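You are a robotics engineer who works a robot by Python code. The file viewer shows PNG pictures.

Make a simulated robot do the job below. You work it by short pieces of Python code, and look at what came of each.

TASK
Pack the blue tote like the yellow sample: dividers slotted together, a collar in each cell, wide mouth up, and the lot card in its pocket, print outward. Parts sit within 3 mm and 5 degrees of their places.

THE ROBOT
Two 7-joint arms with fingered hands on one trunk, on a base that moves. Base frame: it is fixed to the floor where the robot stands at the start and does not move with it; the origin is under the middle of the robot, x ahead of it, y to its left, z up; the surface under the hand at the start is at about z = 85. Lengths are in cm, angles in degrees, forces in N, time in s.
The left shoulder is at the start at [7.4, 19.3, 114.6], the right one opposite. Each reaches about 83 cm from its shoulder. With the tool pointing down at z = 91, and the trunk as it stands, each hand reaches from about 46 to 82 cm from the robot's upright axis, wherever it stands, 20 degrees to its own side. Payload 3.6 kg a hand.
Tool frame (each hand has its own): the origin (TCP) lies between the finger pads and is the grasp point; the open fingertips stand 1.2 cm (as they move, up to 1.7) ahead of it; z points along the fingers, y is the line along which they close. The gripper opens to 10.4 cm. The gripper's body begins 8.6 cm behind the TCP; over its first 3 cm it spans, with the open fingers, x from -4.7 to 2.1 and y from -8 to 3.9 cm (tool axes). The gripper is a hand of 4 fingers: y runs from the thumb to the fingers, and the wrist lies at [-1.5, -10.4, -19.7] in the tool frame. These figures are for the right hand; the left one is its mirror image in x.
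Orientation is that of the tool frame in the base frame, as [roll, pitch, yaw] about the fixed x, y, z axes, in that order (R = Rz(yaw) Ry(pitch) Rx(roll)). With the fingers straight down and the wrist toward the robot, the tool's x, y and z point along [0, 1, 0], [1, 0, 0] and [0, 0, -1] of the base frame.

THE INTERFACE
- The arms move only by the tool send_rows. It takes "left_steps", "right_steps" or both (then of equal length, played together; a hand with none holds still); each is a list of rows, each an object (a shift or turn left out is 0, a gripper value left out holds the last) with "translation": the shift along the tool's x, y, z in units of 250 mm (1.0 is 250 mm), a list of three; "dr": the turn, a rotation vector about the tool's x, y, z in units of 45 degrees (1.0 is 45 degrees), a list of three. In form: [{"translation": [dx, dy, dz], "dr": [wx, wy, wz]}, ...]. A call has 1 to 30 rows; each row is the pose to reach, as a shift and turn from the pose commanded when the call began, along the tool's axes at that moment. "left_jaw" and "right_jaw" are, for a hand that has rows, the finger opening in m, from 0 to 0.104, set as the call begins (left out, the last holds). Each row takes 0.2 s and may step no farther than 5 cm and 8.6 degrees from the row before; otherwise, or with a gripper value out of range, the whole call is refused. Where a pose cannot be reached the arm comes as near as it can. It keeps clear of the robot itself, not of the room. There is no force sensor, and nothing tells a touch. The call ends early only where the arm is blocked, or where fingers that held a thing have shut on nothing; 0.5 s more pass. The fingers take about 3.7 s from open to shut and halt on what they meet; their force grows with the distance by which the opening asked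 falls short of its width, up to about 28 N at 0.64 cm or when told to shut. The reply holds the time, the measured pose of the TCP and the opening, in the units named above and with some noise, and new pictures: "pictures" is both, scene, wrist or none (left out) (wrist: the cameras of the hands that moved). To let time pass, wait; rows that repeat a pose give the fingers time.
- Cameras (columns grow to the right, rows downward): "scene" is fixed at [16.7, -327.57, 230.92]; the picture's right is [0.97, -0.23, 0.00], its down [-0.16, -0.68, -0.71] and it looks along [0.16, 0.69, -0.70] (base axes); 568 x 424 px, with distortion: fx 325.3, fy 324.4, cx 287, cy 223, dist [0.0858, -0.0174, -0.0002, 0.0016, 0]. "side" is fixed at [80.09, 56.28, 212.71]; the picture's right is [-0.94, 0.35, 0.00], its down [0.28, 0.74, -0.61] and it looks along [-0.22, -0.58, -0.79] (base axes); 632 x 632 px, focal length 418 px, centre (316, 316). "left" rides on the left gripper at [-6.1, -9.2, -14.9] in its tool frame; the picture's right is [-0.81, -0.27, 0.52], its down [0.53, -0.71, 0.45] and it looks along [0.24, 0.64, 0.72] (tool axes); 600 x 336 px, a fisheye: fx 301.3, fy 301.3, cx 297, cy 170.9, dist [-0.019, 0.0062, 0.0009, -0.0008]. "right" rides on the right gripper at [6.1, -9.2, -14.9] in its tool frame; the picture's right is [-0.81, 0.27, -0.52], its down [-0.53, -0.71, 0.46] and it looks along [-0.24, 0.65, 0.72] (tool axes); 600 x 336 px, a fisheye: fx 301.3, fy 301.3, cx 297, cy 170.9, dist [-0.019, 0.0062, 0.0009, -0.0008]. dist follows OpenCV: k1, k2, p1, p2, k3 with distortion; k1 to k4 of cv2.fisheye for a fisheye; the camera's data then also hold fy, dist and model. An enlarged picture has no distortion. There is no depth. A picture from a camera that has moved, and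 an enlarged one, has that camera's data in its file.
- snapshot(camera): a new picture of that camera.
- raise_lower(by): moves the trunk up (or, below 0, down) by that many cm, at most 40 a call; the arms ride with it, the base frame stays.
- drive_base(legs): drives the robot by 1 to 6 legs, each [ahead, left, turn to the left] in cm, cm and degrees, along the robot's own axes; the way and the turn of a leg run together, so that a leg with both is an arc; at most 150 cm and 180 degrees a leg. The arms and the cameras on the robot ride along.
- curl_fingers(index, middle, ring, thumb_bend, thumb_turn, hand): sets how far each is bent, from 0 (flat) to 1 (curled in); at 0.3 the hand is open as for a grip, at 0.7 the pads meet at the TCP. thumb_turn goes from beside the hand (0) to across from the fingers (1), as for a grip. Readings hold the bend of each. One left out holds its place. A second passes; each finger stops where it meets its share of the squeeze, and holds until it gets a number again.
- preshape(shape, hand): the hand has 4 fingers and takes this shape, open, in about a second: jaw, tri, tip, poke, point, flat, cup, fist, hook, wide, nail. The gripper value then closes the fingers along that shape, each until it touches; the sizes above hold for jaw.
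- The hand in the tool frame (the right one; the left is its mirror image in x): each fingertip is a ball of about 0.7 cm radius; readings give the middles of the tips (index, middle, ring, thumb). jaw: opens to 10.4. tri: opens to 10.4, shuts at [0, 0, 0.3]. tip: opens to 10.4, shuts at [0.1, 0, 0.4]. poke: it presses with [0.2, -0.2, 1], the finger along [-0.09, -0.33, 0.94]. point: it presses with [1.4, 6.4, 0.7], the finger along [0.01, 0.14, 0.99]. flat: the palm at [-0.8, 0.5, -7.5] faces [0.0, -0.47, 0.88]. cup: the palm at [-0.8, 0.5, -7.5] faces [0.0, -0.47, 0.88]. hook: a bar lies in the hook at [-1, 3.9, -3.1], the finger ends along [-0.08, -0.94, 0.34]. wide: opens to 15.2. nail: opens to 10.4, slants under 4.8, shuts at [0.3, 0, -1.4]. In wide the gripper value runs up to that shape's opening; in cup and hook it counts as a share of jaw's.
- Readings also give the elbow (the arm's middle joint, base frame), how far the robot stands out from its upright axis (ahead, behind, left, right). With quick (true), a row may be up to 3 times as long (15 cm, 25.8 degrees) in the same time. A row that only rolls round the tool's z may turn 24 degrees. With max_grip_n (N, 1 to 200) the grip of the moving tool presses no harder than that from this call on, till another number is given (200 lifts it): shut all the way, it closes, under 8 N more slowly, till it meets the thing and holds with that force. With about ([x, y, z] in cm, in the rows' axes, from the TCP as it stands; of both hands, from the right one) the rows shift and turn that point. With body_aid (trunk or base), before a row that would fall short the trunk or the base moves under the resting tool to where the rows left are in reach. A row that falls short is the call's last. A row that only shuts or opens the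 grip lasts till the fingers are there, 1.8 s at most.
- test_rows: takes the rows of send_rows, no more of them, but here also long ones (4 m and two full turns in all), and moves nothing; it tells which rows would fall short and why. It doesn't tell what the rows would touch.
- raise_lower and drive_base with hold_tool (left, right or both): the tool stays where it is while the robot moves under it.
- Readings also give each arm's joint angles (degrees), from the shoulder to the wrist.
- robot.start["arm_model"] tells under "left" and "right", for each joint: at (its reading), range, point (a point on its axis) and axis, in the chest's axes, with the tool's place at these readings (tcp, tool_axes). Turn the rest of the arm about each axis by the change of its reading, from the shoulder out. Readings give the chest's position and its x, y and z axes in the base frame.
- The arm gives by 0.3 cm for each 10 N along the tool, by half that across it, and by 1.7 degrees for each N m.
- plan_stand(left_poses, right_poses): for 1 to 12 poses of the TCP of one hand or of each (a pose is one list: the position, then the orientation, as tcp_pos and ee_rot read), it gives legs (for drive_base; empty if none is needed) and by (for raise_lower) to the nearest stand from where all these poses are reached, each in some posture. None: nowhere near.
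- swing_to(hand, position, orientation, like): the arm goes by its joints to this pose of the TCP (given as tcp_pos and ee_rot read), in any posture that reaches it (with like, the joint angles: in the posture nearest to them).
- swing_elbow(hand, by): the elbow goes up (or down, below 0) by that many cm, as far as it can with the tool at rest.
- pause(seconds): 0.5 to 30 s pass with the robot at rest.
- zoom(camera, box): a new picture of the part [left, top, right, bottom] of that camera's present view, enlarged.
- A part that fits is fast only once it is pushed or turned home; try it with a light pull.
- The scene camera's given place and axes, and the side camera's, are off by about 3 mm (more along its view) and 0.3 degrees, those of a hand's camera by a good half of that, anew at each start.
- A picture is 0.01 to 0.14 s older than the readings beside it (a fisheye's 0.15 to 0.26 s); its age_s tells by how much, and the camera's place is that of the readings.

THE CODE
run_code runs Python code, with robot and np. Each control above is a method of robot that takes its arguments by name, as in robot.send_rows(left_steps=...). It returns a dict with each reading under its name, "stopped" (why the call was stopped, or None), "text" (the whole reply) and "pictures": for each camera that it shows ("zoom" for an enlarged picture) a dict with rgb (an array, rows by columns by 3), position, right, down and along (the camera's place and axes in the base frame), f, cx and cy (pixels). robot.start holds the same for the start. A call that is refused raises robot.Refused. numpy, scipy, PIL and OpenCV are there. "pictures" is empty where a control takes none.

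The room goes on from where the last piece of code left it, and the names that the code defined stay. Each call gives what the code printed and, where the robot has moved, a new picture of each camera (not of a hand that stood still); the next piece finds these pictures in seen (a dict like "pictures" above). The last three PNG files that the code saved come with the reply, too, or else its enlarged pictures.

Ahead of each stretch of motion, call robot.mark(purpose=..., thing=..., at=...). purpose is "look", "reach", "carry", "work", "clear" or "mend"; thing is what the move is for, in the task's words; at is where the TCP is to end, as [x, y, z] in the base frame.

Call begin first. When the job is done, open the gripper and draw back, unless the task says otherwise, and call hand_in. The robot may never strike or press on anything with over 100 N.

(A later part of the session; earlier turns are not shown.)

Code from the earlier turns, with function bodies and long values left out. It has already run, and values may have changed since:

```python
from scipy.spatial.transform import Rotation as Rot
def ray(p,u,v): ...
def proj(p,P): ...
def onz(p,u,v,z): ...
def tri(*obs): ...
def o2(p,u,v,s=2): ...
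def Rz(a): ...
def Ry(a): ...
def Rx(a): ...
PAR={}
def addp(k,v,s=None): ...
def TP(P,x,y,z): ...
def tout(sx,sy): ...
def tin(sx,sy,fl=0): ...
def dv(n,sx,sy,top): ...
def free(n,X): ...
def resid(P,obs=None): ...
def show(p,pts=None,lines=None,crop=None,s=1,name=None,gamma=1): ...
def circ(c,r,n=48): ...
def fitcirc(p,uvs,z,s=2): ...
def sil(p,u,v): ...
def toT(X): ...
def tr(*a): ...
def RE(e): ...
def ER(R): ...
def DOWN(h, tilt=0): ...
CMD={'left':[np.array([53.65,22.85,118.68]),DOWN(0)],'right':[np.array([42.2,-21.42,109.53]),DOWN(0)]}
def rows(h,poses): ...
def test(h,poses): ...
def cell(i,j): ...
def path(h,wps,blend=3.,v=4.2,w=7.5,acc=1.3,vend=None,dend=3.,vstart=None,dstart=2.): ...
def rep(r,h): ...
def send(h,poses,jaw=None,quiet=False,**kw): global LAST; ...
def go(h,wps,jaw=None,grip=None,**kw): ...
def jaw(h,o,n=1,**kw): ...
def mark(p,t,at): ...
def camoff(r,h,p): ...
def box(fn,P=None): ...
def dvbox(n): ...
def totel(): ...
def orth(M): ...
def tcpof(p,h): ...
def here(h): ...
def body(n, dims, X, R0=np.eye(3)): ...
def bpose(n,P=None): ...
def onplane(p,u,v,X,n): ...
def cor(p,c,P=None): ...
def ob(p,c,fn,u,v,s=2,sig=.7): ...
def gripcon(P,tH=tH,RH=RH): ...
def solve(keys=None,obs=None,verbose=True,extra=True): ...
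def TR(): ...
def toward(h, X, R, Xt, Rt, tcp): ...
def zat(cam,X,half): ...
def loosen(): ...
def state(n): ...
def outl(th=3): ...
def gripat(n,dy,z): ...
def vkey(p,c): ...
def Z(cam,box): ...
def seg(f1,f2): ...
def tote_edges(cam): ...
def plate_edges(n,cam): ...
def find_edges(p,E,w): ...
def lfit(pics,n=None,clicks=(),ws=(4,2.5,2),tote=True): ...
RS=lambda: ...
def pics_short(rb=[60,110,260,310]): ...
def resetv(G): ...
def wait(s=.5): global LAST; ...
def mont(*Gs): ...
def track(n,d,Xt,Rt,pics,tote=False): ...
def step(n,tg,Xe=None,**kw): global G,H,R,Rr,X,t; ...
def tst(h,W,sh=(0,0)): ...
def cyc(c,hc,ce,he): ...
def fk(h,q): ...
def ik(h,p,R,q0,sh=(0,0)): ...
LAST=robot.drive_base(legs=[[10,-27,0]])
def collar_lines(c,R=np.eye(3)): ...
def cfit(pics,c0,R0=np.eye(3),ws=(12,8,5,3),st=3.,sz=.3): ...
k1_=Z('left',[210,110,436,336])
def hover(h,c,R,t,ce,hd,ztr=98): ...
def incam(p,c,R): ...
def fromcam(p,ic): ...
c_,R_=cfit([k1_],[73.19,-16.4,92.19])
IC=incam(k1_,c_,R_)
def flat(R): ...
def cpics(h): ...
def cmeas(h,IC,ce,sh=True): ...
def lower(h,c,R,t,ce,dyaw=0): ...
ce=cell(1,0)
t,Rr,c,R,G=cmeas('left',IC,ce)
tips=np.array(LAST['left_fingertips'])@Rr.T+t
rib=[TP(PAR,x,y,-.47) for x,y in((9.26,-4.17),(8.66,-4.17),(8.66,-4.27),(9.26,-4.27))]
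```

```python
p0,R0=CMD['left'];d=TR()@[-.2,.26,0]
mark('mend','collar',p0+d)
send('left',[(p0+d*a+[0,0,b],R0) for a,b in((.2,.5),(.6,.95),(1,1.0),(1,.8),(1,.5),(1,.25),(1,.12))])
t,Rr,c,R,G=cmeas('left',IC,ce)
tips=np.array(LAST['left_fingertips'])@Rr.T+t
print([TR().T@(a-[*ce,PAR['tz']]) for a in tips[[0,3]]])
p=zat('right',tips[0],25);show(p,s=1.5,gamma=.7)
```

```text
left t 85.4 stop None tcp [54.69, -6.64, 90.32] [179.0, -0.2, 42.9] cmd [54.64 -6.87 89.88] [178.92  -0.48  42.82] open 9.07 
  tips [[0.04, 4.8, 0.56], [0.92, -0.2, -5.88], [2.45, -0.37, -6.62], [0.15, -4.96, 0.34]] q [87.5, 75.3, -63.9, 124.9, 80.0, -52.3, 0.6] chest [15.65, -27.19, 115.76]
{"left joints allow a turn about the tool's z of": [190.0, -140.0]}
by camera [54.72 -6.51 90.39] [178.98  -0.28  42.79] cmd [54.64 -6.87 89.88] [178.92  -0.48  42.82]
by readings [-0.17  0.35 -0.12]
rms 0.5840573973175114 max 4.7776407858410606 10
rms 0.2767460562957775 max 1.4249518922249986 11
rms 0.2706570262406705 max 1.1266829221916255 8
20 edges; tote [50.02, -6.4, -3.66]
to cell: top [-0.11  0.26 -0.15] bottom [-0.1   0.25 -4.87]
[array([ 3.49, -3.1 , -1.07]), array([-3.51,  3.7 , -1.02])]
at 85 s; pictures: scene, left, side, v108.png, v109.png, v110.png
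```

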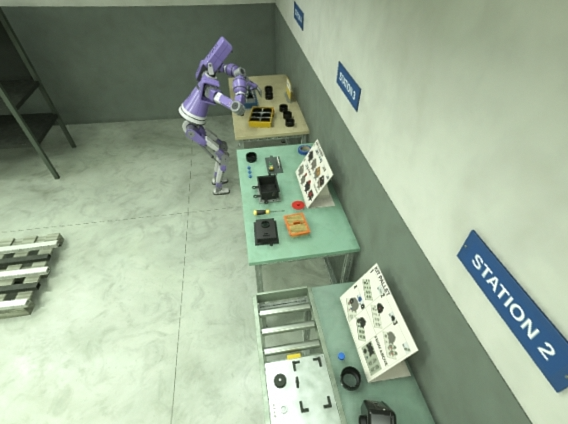

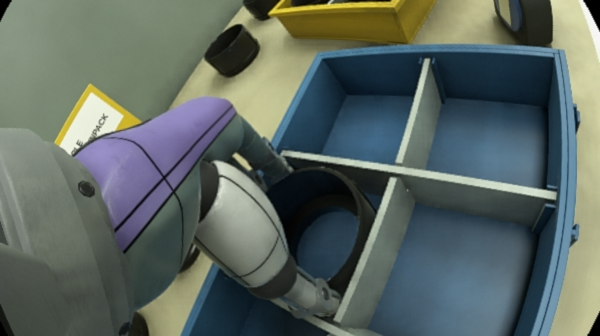

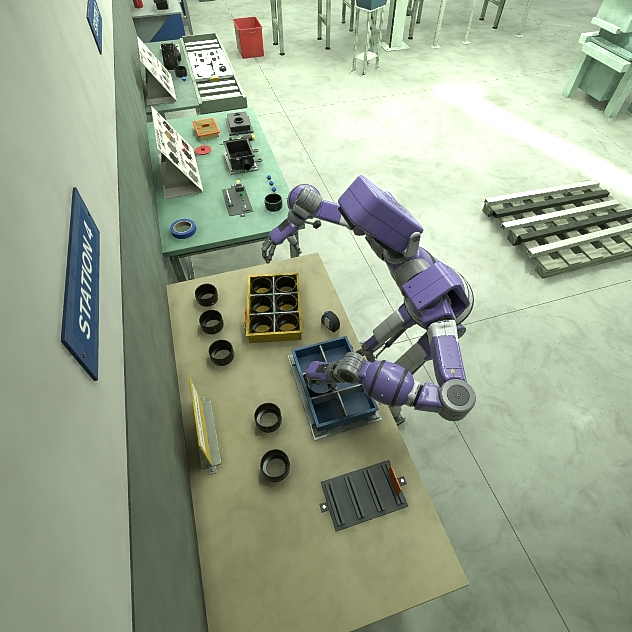

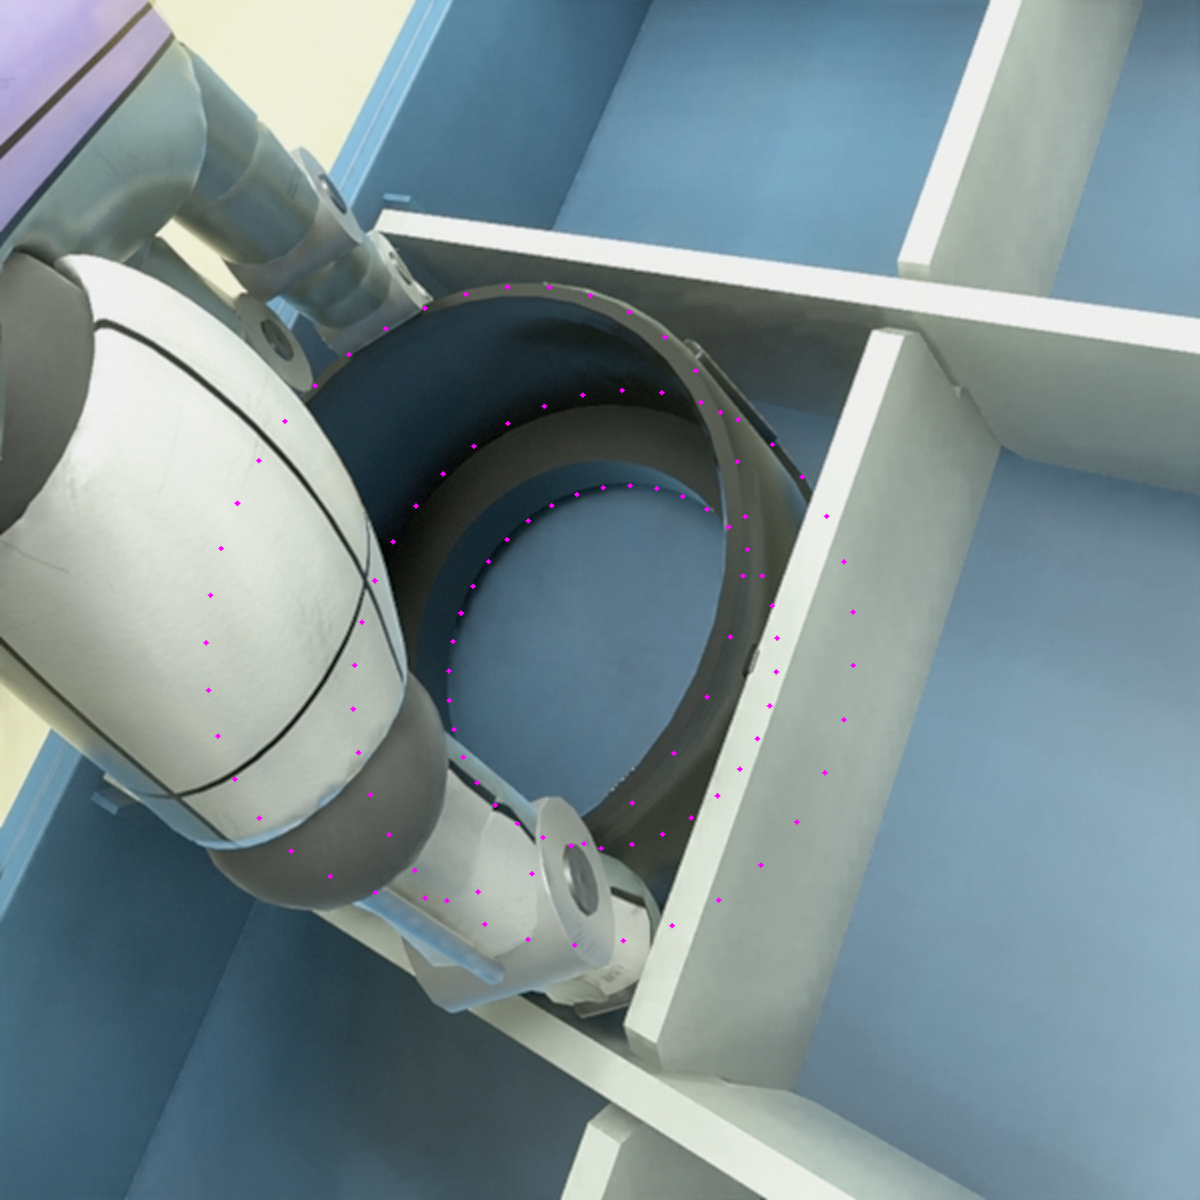

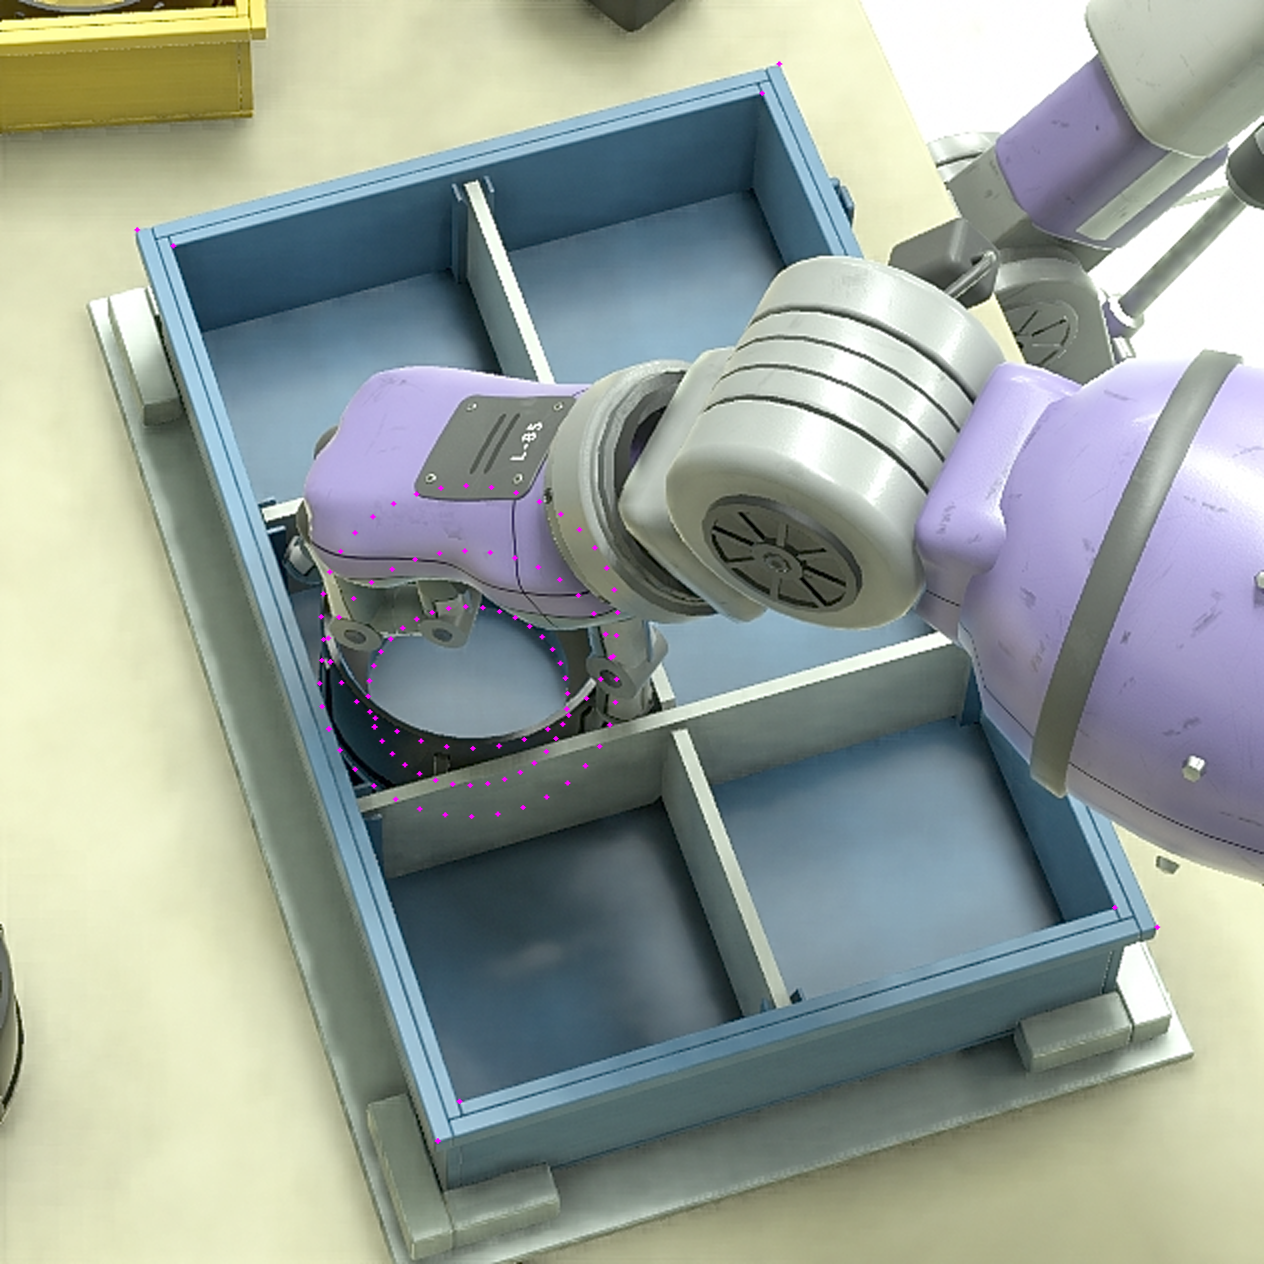

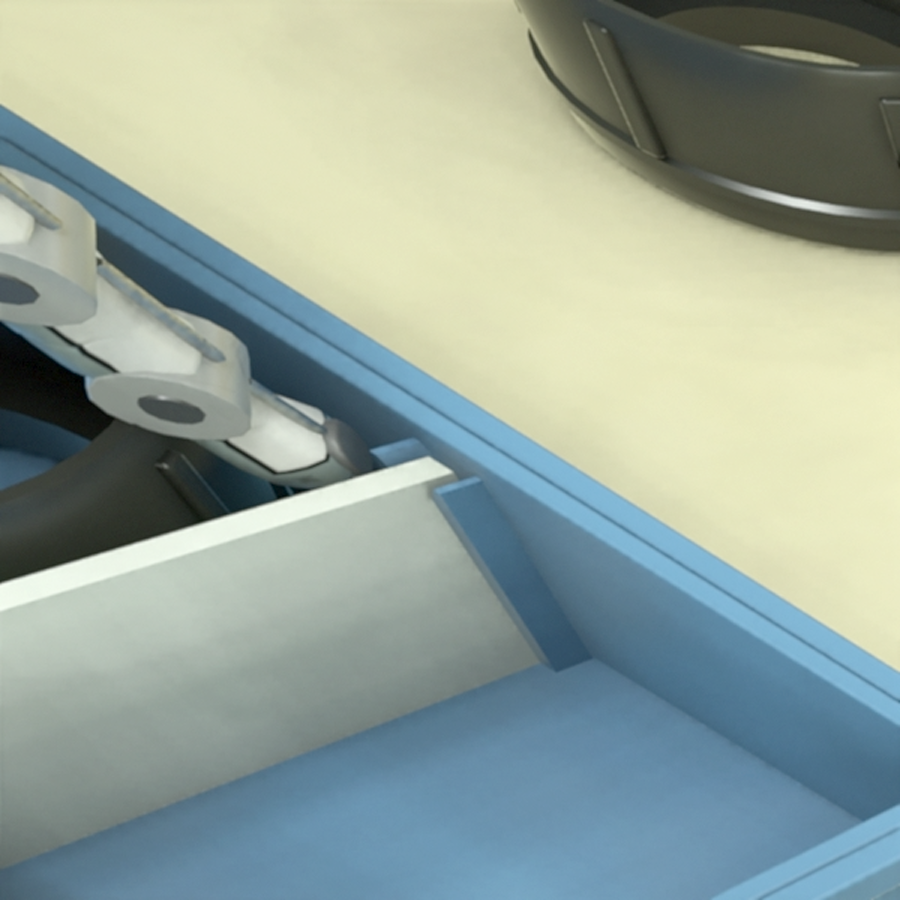

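```python
p0,R0=CMD['left'];d=TR()@[.05,-.14,-.17]
mark('carry','collar',p0+d)
send('left',[(p0+d*.6,R0),(p0+d,R0)])
mark('clear','collar',p0+[0,0,5])
jaw('left',8.7)
t,Rr,c,R,G=cmeas('left',IC,ce)
tips=np.array(LAST['left_fingertips'])@Rr.T+t
print([TR().T@(a-[*ce,PAR['tz']]) for a in tips[[0,3]]])
p=zat('right',tips[0],25);show(p,s=1.5,gamma=.7)
```

```text
left t 86.0 stop None tcp [54.77, -6.79, 90.08] [179.0, -0.2, 42.8] cmd [54.68 -7.01 89.71] [178.92  -0.48  42.82] open 9.0 
  tips [[0.04, 4.8, 0.56], [0.92, -0.2, -5.88], [2.45, -0.37, -6.62], [-0.08, -5.01, 0.24]] q [87.2, 75.0, -64.1, 125.0, 79.2, -52.0, 1.1] chest [15.66, -27.19, 115.76]
{"left joints allow a turn about the tool's z of": [190.0, -140.0]}
left t 86.4 stop None tcp [54.77, -6.8, 90.08] [179.0, -0.2, 42.8] cmd [54.68 -7.01 89.71] [178.92  -0.48  42.82] open 9.0 
  tips [[0.04, 4.8, 0.56], [0.92, -0.2, -5.88], [2.45, -0.37, -6.62], [-0.08, -5.01, 0.24]] q [87.2, 75.0, -64.1, 125.0, 79.2, -52.0, 1.1] chest [15.66, -27.19, 115.76]
{"left joints allow a turn about the tool's z of": [190.0, -140.0]}
by camera [54.88 -6.89 90.12] [178.98  -0.31  42.76] cmd [54.68 -7.01 89.71] [178.92  -0.48  42.82]
by readings [ 0.01 -0.02 -0.39]
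rms 1.21971188708358 max 4.486031385902219 11
rms 0.6241401741718768 max 4.219108207174136 14
rms 0.21941434683489078 max 0.9843635790379169 10
17 edges; tote [50.03, -6.4, -3.66]
to cell: top [-0.06 -0.05 -0.5 ] bottom [-0.04 -0.06 -5.22]
[array([ 3.67, -3.47, -1.34]), array([-3.53,  3.2 , -1.2 ])]
at 86 s; pictures: scene, side, v111.png, v112.png, v113.png
```

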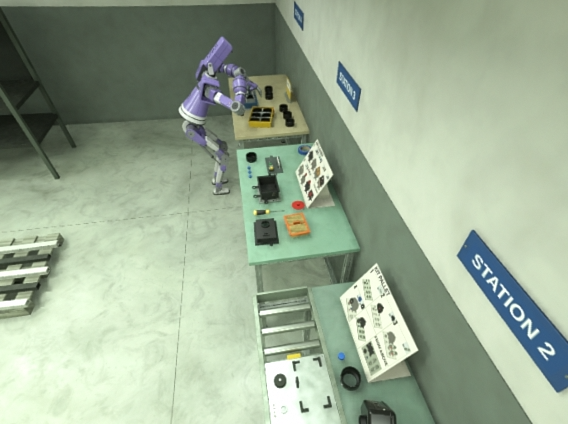

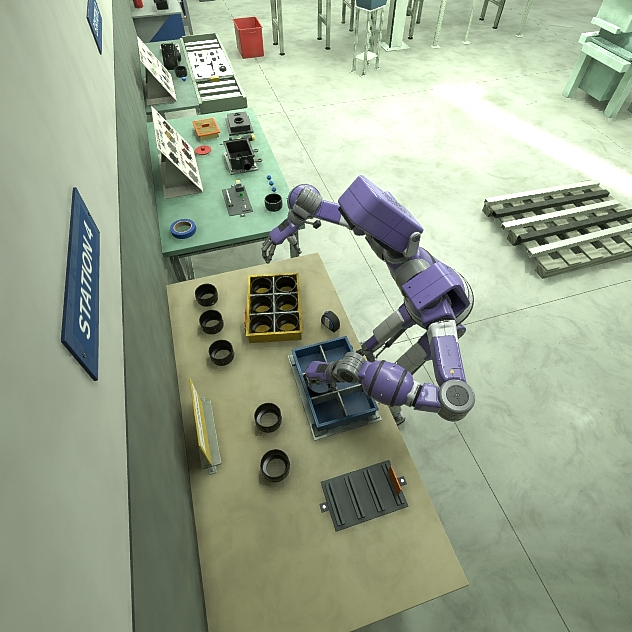

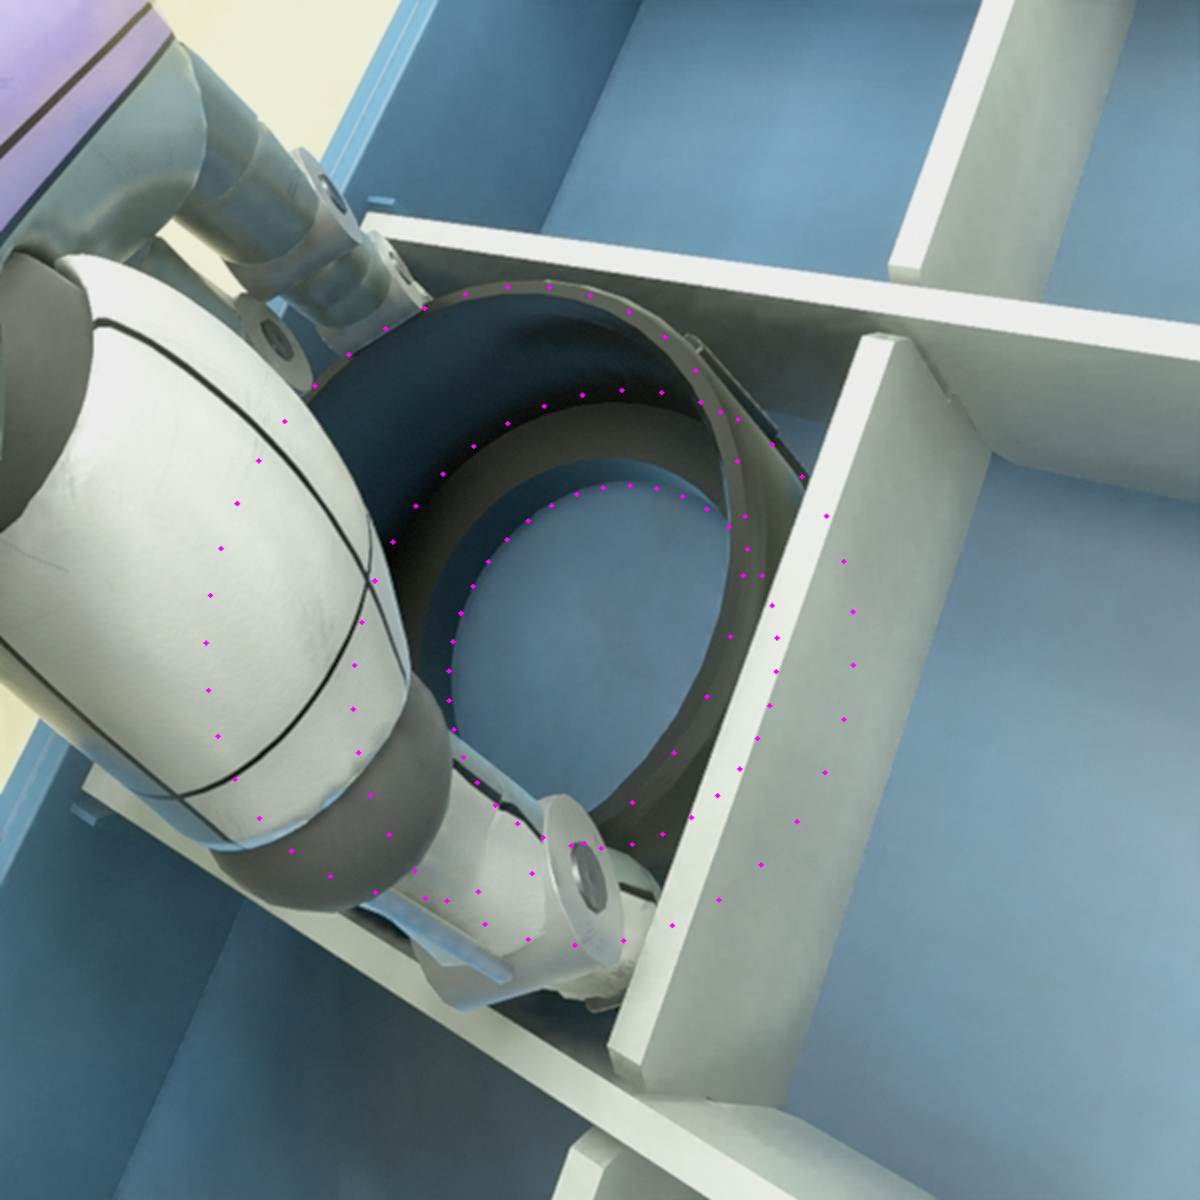

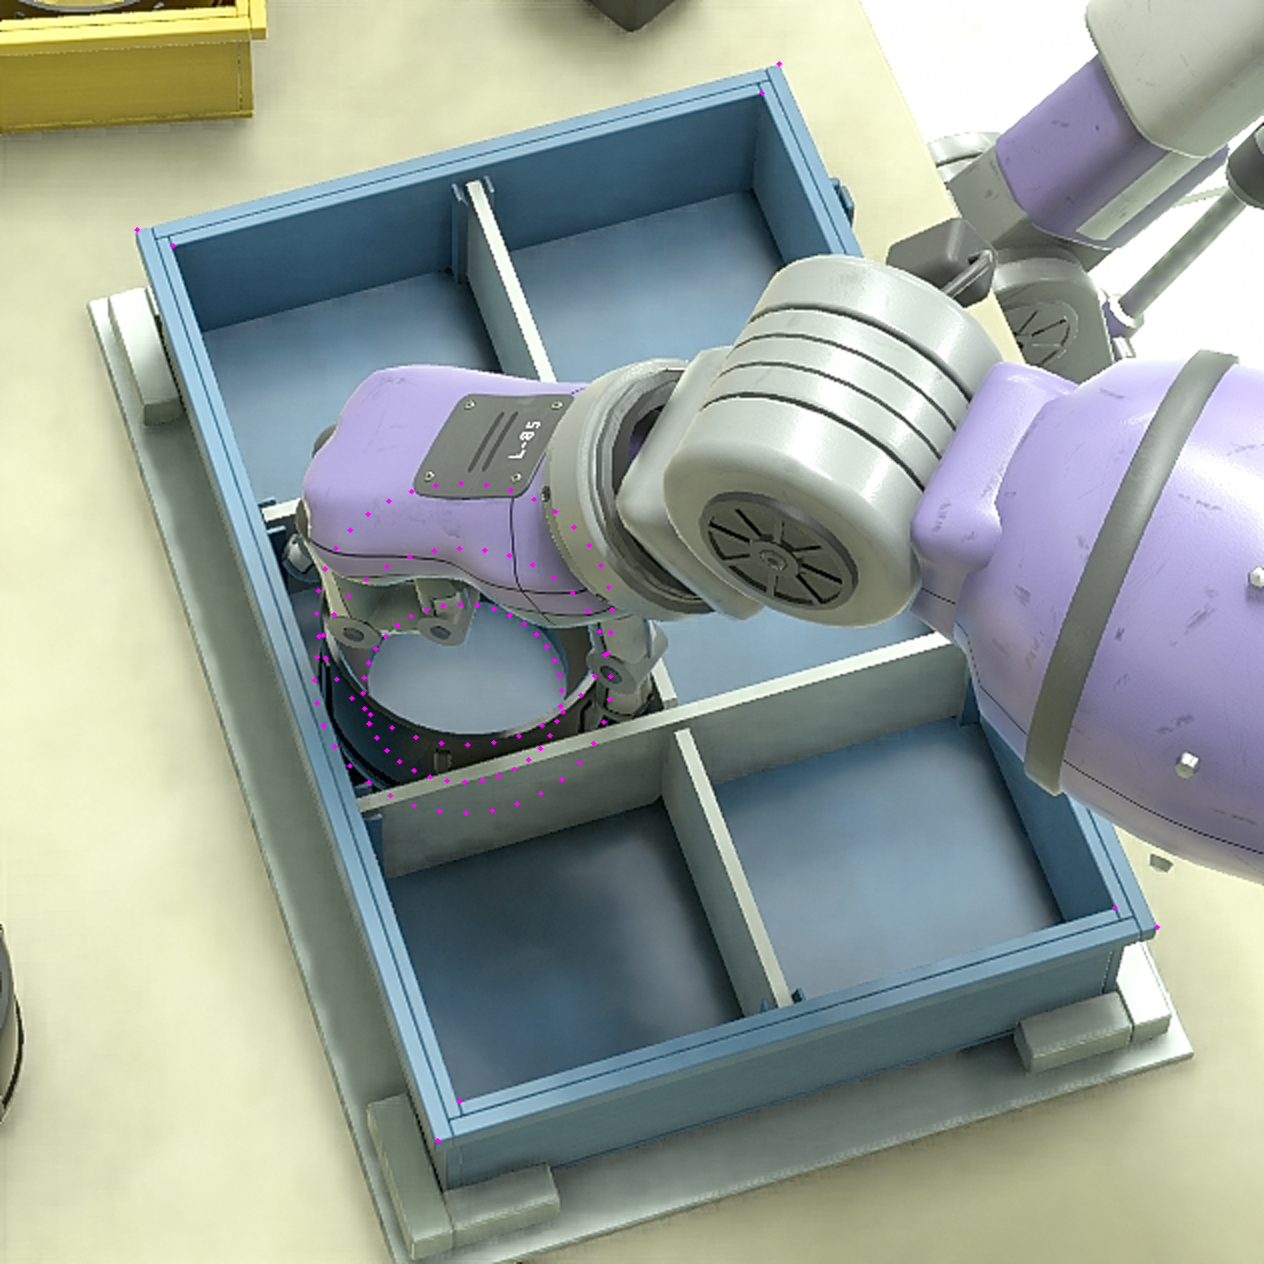

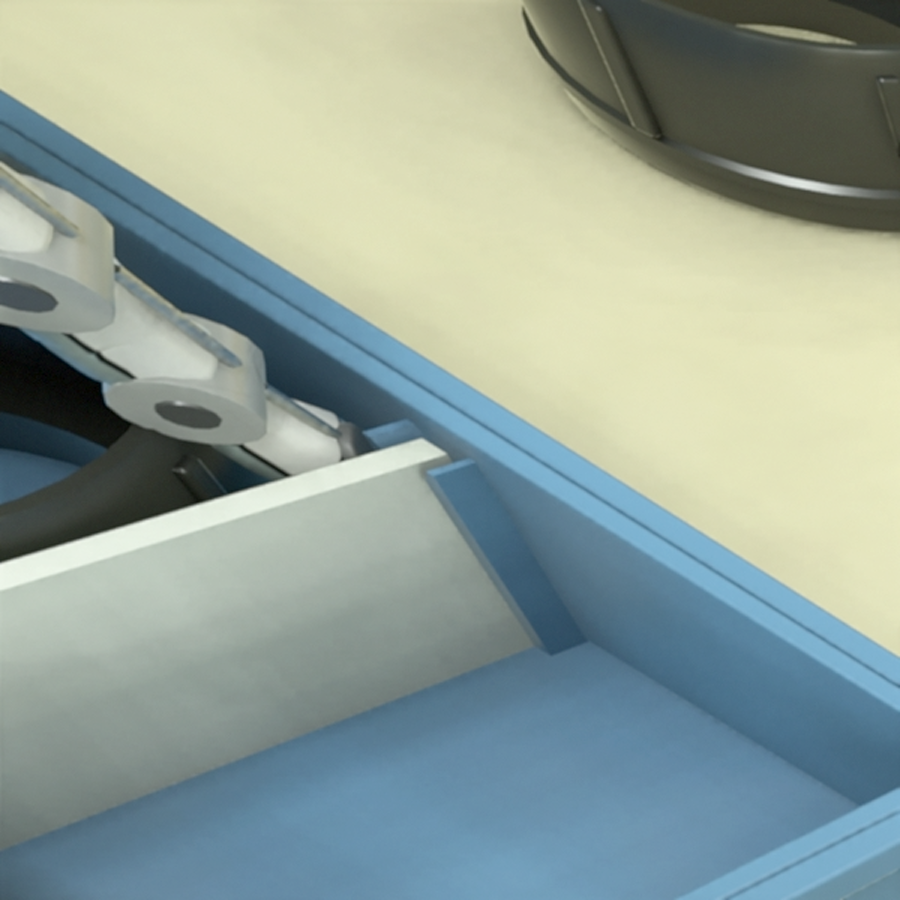

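```python
jaw('left',9.2)
t,Rr,c,R,G=cmeas('left',IC,ce)
tips=np.array(LAST['left_fingertips'])@Rr.T+t
print([TR().T@(a-[*ce,PAR['tz']]) for a in tips[[0,3]]],LAST['left_bend'])
p=zat('right',tips[0],25);show(p,s=1.5,gamma=.7)
```

```text
left t 86.9 stop None tcp [54.76, -6.78, 90.08] [179.0, -0.2, 42.9] cmd [54.68 -7.01 89.71] [178.92  -0.48  42.82] open 9.05 
  tips [[0.04, 4.97, 0.45], [0.92, -0.2, -5.88], [2.45, -0.37, -6.62], [-0.02, -4.92, 0.34]] q [87.2, 75.0, -64.1, 125.0, 79.3, -52.0, 1.1] chest [15.65, -27.19, 115.76]
{"left joints allow a turn about the tool's z of": [190.0, -140.0]}
by camera [54.88 -6.88 90.14] [178.97  -0.31  42.78] cmd [54.68 -7.01 89.71] [178.92  -0.48  42.82]
by readings [ 0.01 -0.01 -0.37]
rms 1.212984183147002 max 4.104239398612046 11
rms 0.6203607691600402 max 4.532488434611476 11
rms 0.2184417407078545 max 1.0785228121011485 14
17 edges; tote [50.03, -6.4, -3.66]
to cell: top [-0.08 -0.04 -0.49] bottom [-0.05 -0.04 -5.21]
[array([ 3.79, -3.58, -1.21]), array([-3.42,  3.2 , -1.27])] [0.35, 1.0, 1.0, 0.37, 0.98]
at 87 s; pictures: scene, side, v114.png, v115.png, v116.png
```

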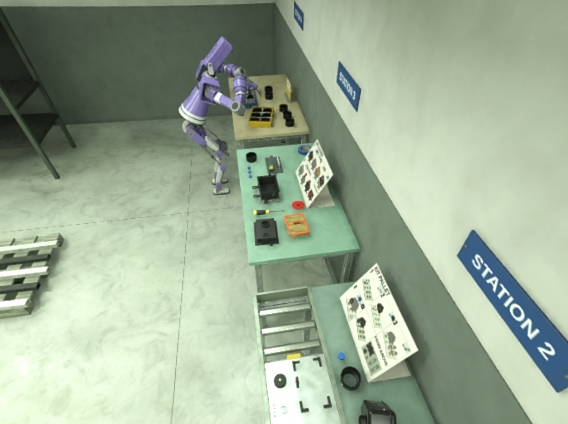

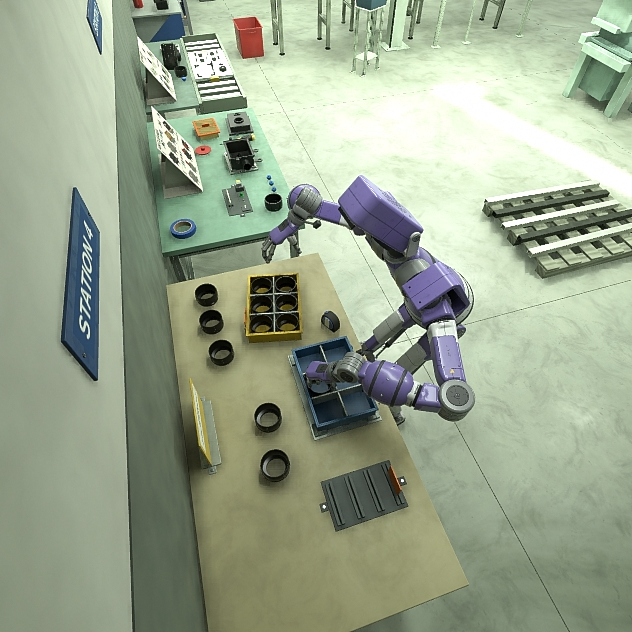

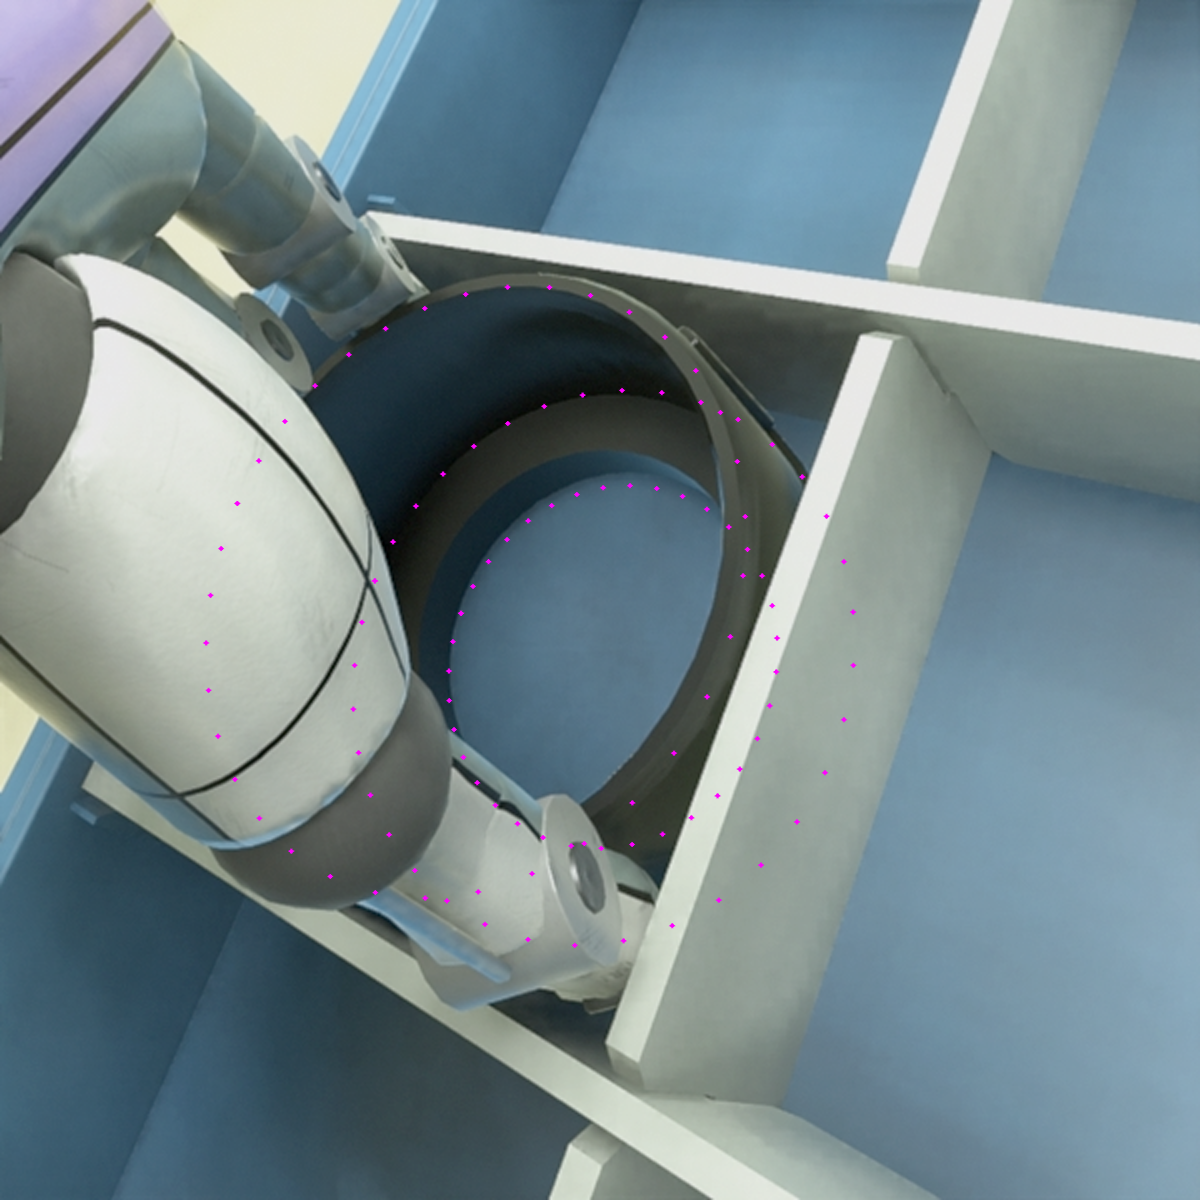

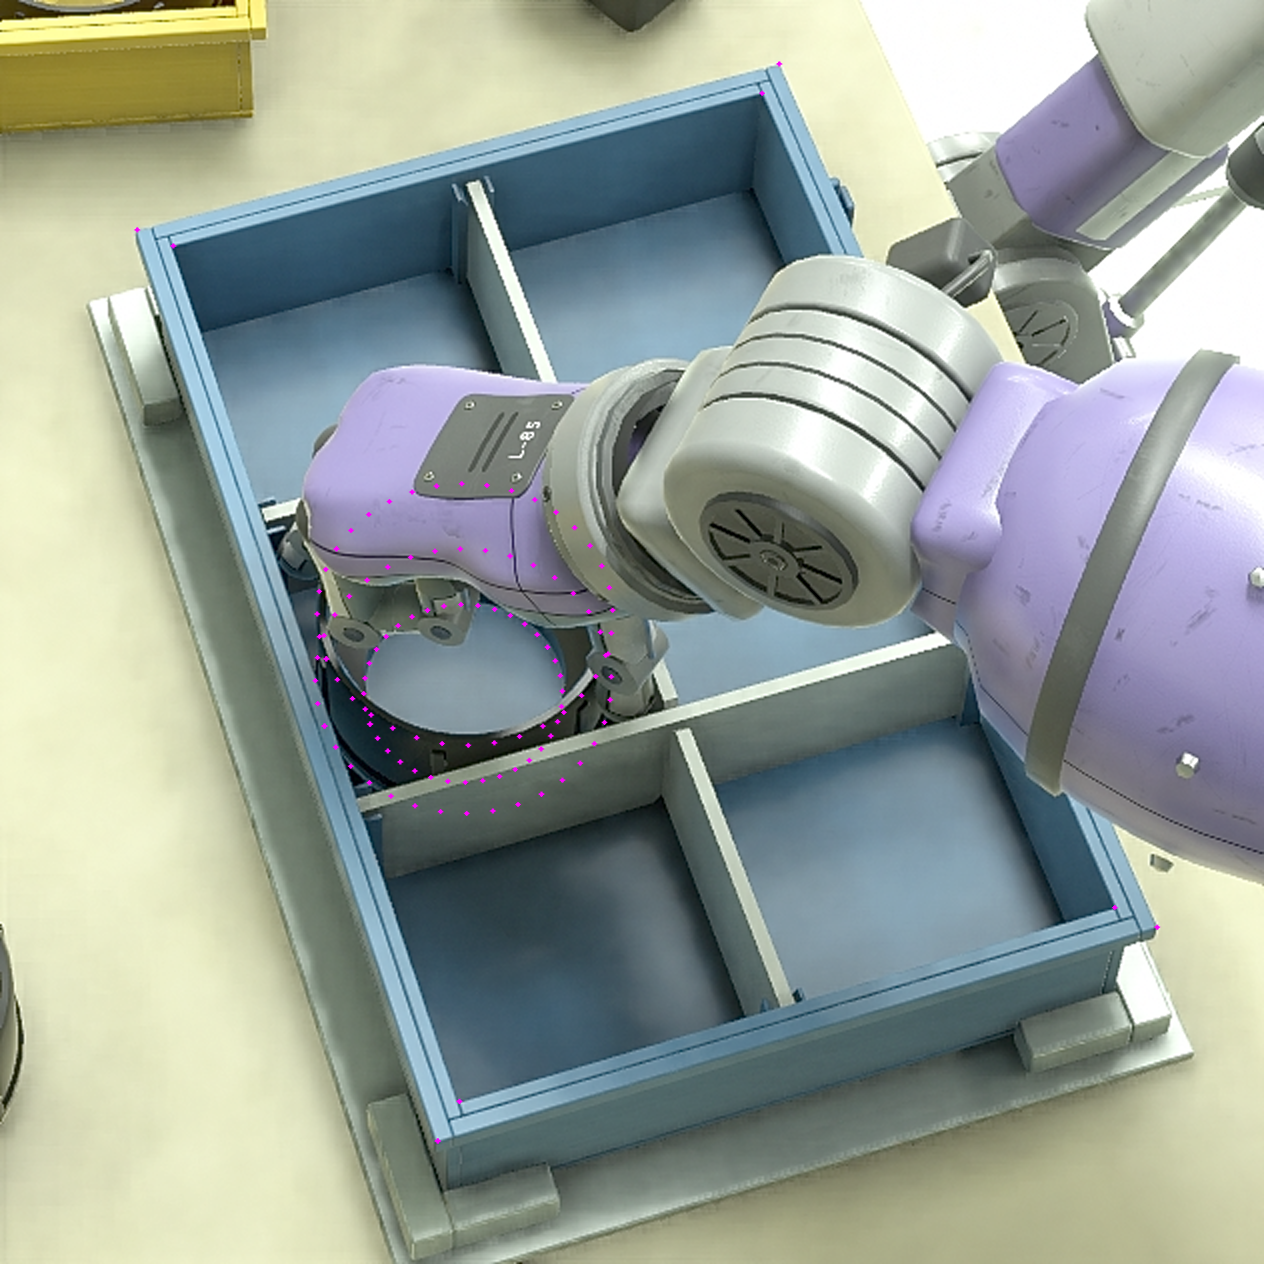

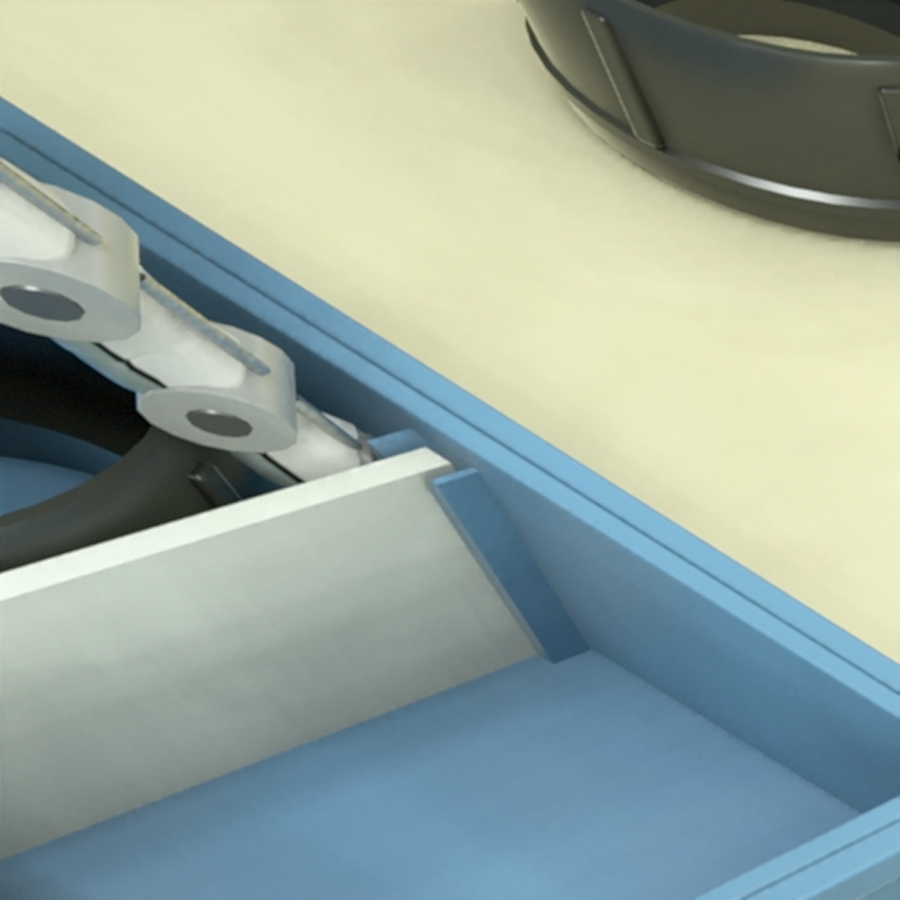

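```python
p0,R0=CMD['left'];d=TR()@[-.03,.04,0]
send('left',[(p0+d+[0,0,z],R0) for z in(.15,.45,.85,1.3,1.7)])
t,Rr,c,R,G=cmeas('left',IC,ce,sh=False)
c=np.array([*ce,PAR['tz']-.35])
for p in (G[0],G[2]): show(cor(p,p['cam']),pts=np.concatenate(collar_lines(c)[:3]+totel()),s=2,gamma=.7)
```

```text
left t 88.5 stop None tcp [54.69, -6.77, 91.86] [179.0, -0.2, 42.9] cmd [54.65 -6.97 91.41] [178.92  -0.48  42.82] open 9.14 
  tips [[0.04, 4.97, 0.45], [0.92, -0.31, -5.36], [2.5, -0.74, -6.01], [0.02, -5.36, 0.32]] q [88.9, 75.3, -62.5, 125.5, 81.4, -54.4, 1.2] chest [15.65, -27.19, 115.76]
{"left joints allow a turn about the tool's z of": [190.0, -140.0]}
by camera [54.79 -6.67 91.78] [179.04  -0.32  42.75] cmd [54.65 -6.97 91.41] [178.92  -0.48  42.82]
by readings [-0.09  0.19  1.27]
rms 0.7860351133182814 max 3.7406422935970465 12
rms 0.5108517503622304 max 3.864121625791343 10
rms 0.2284823040910124 max 0.7949711048376074 11
20 edges; tote [50.02, -6.4, -3.65]
to cell: top [-0.11  0.13  1.21] bottom [-0.1   0.11 -3.51]
at 88 s; pictures: scene, left, side, v117.png, v118.png
```

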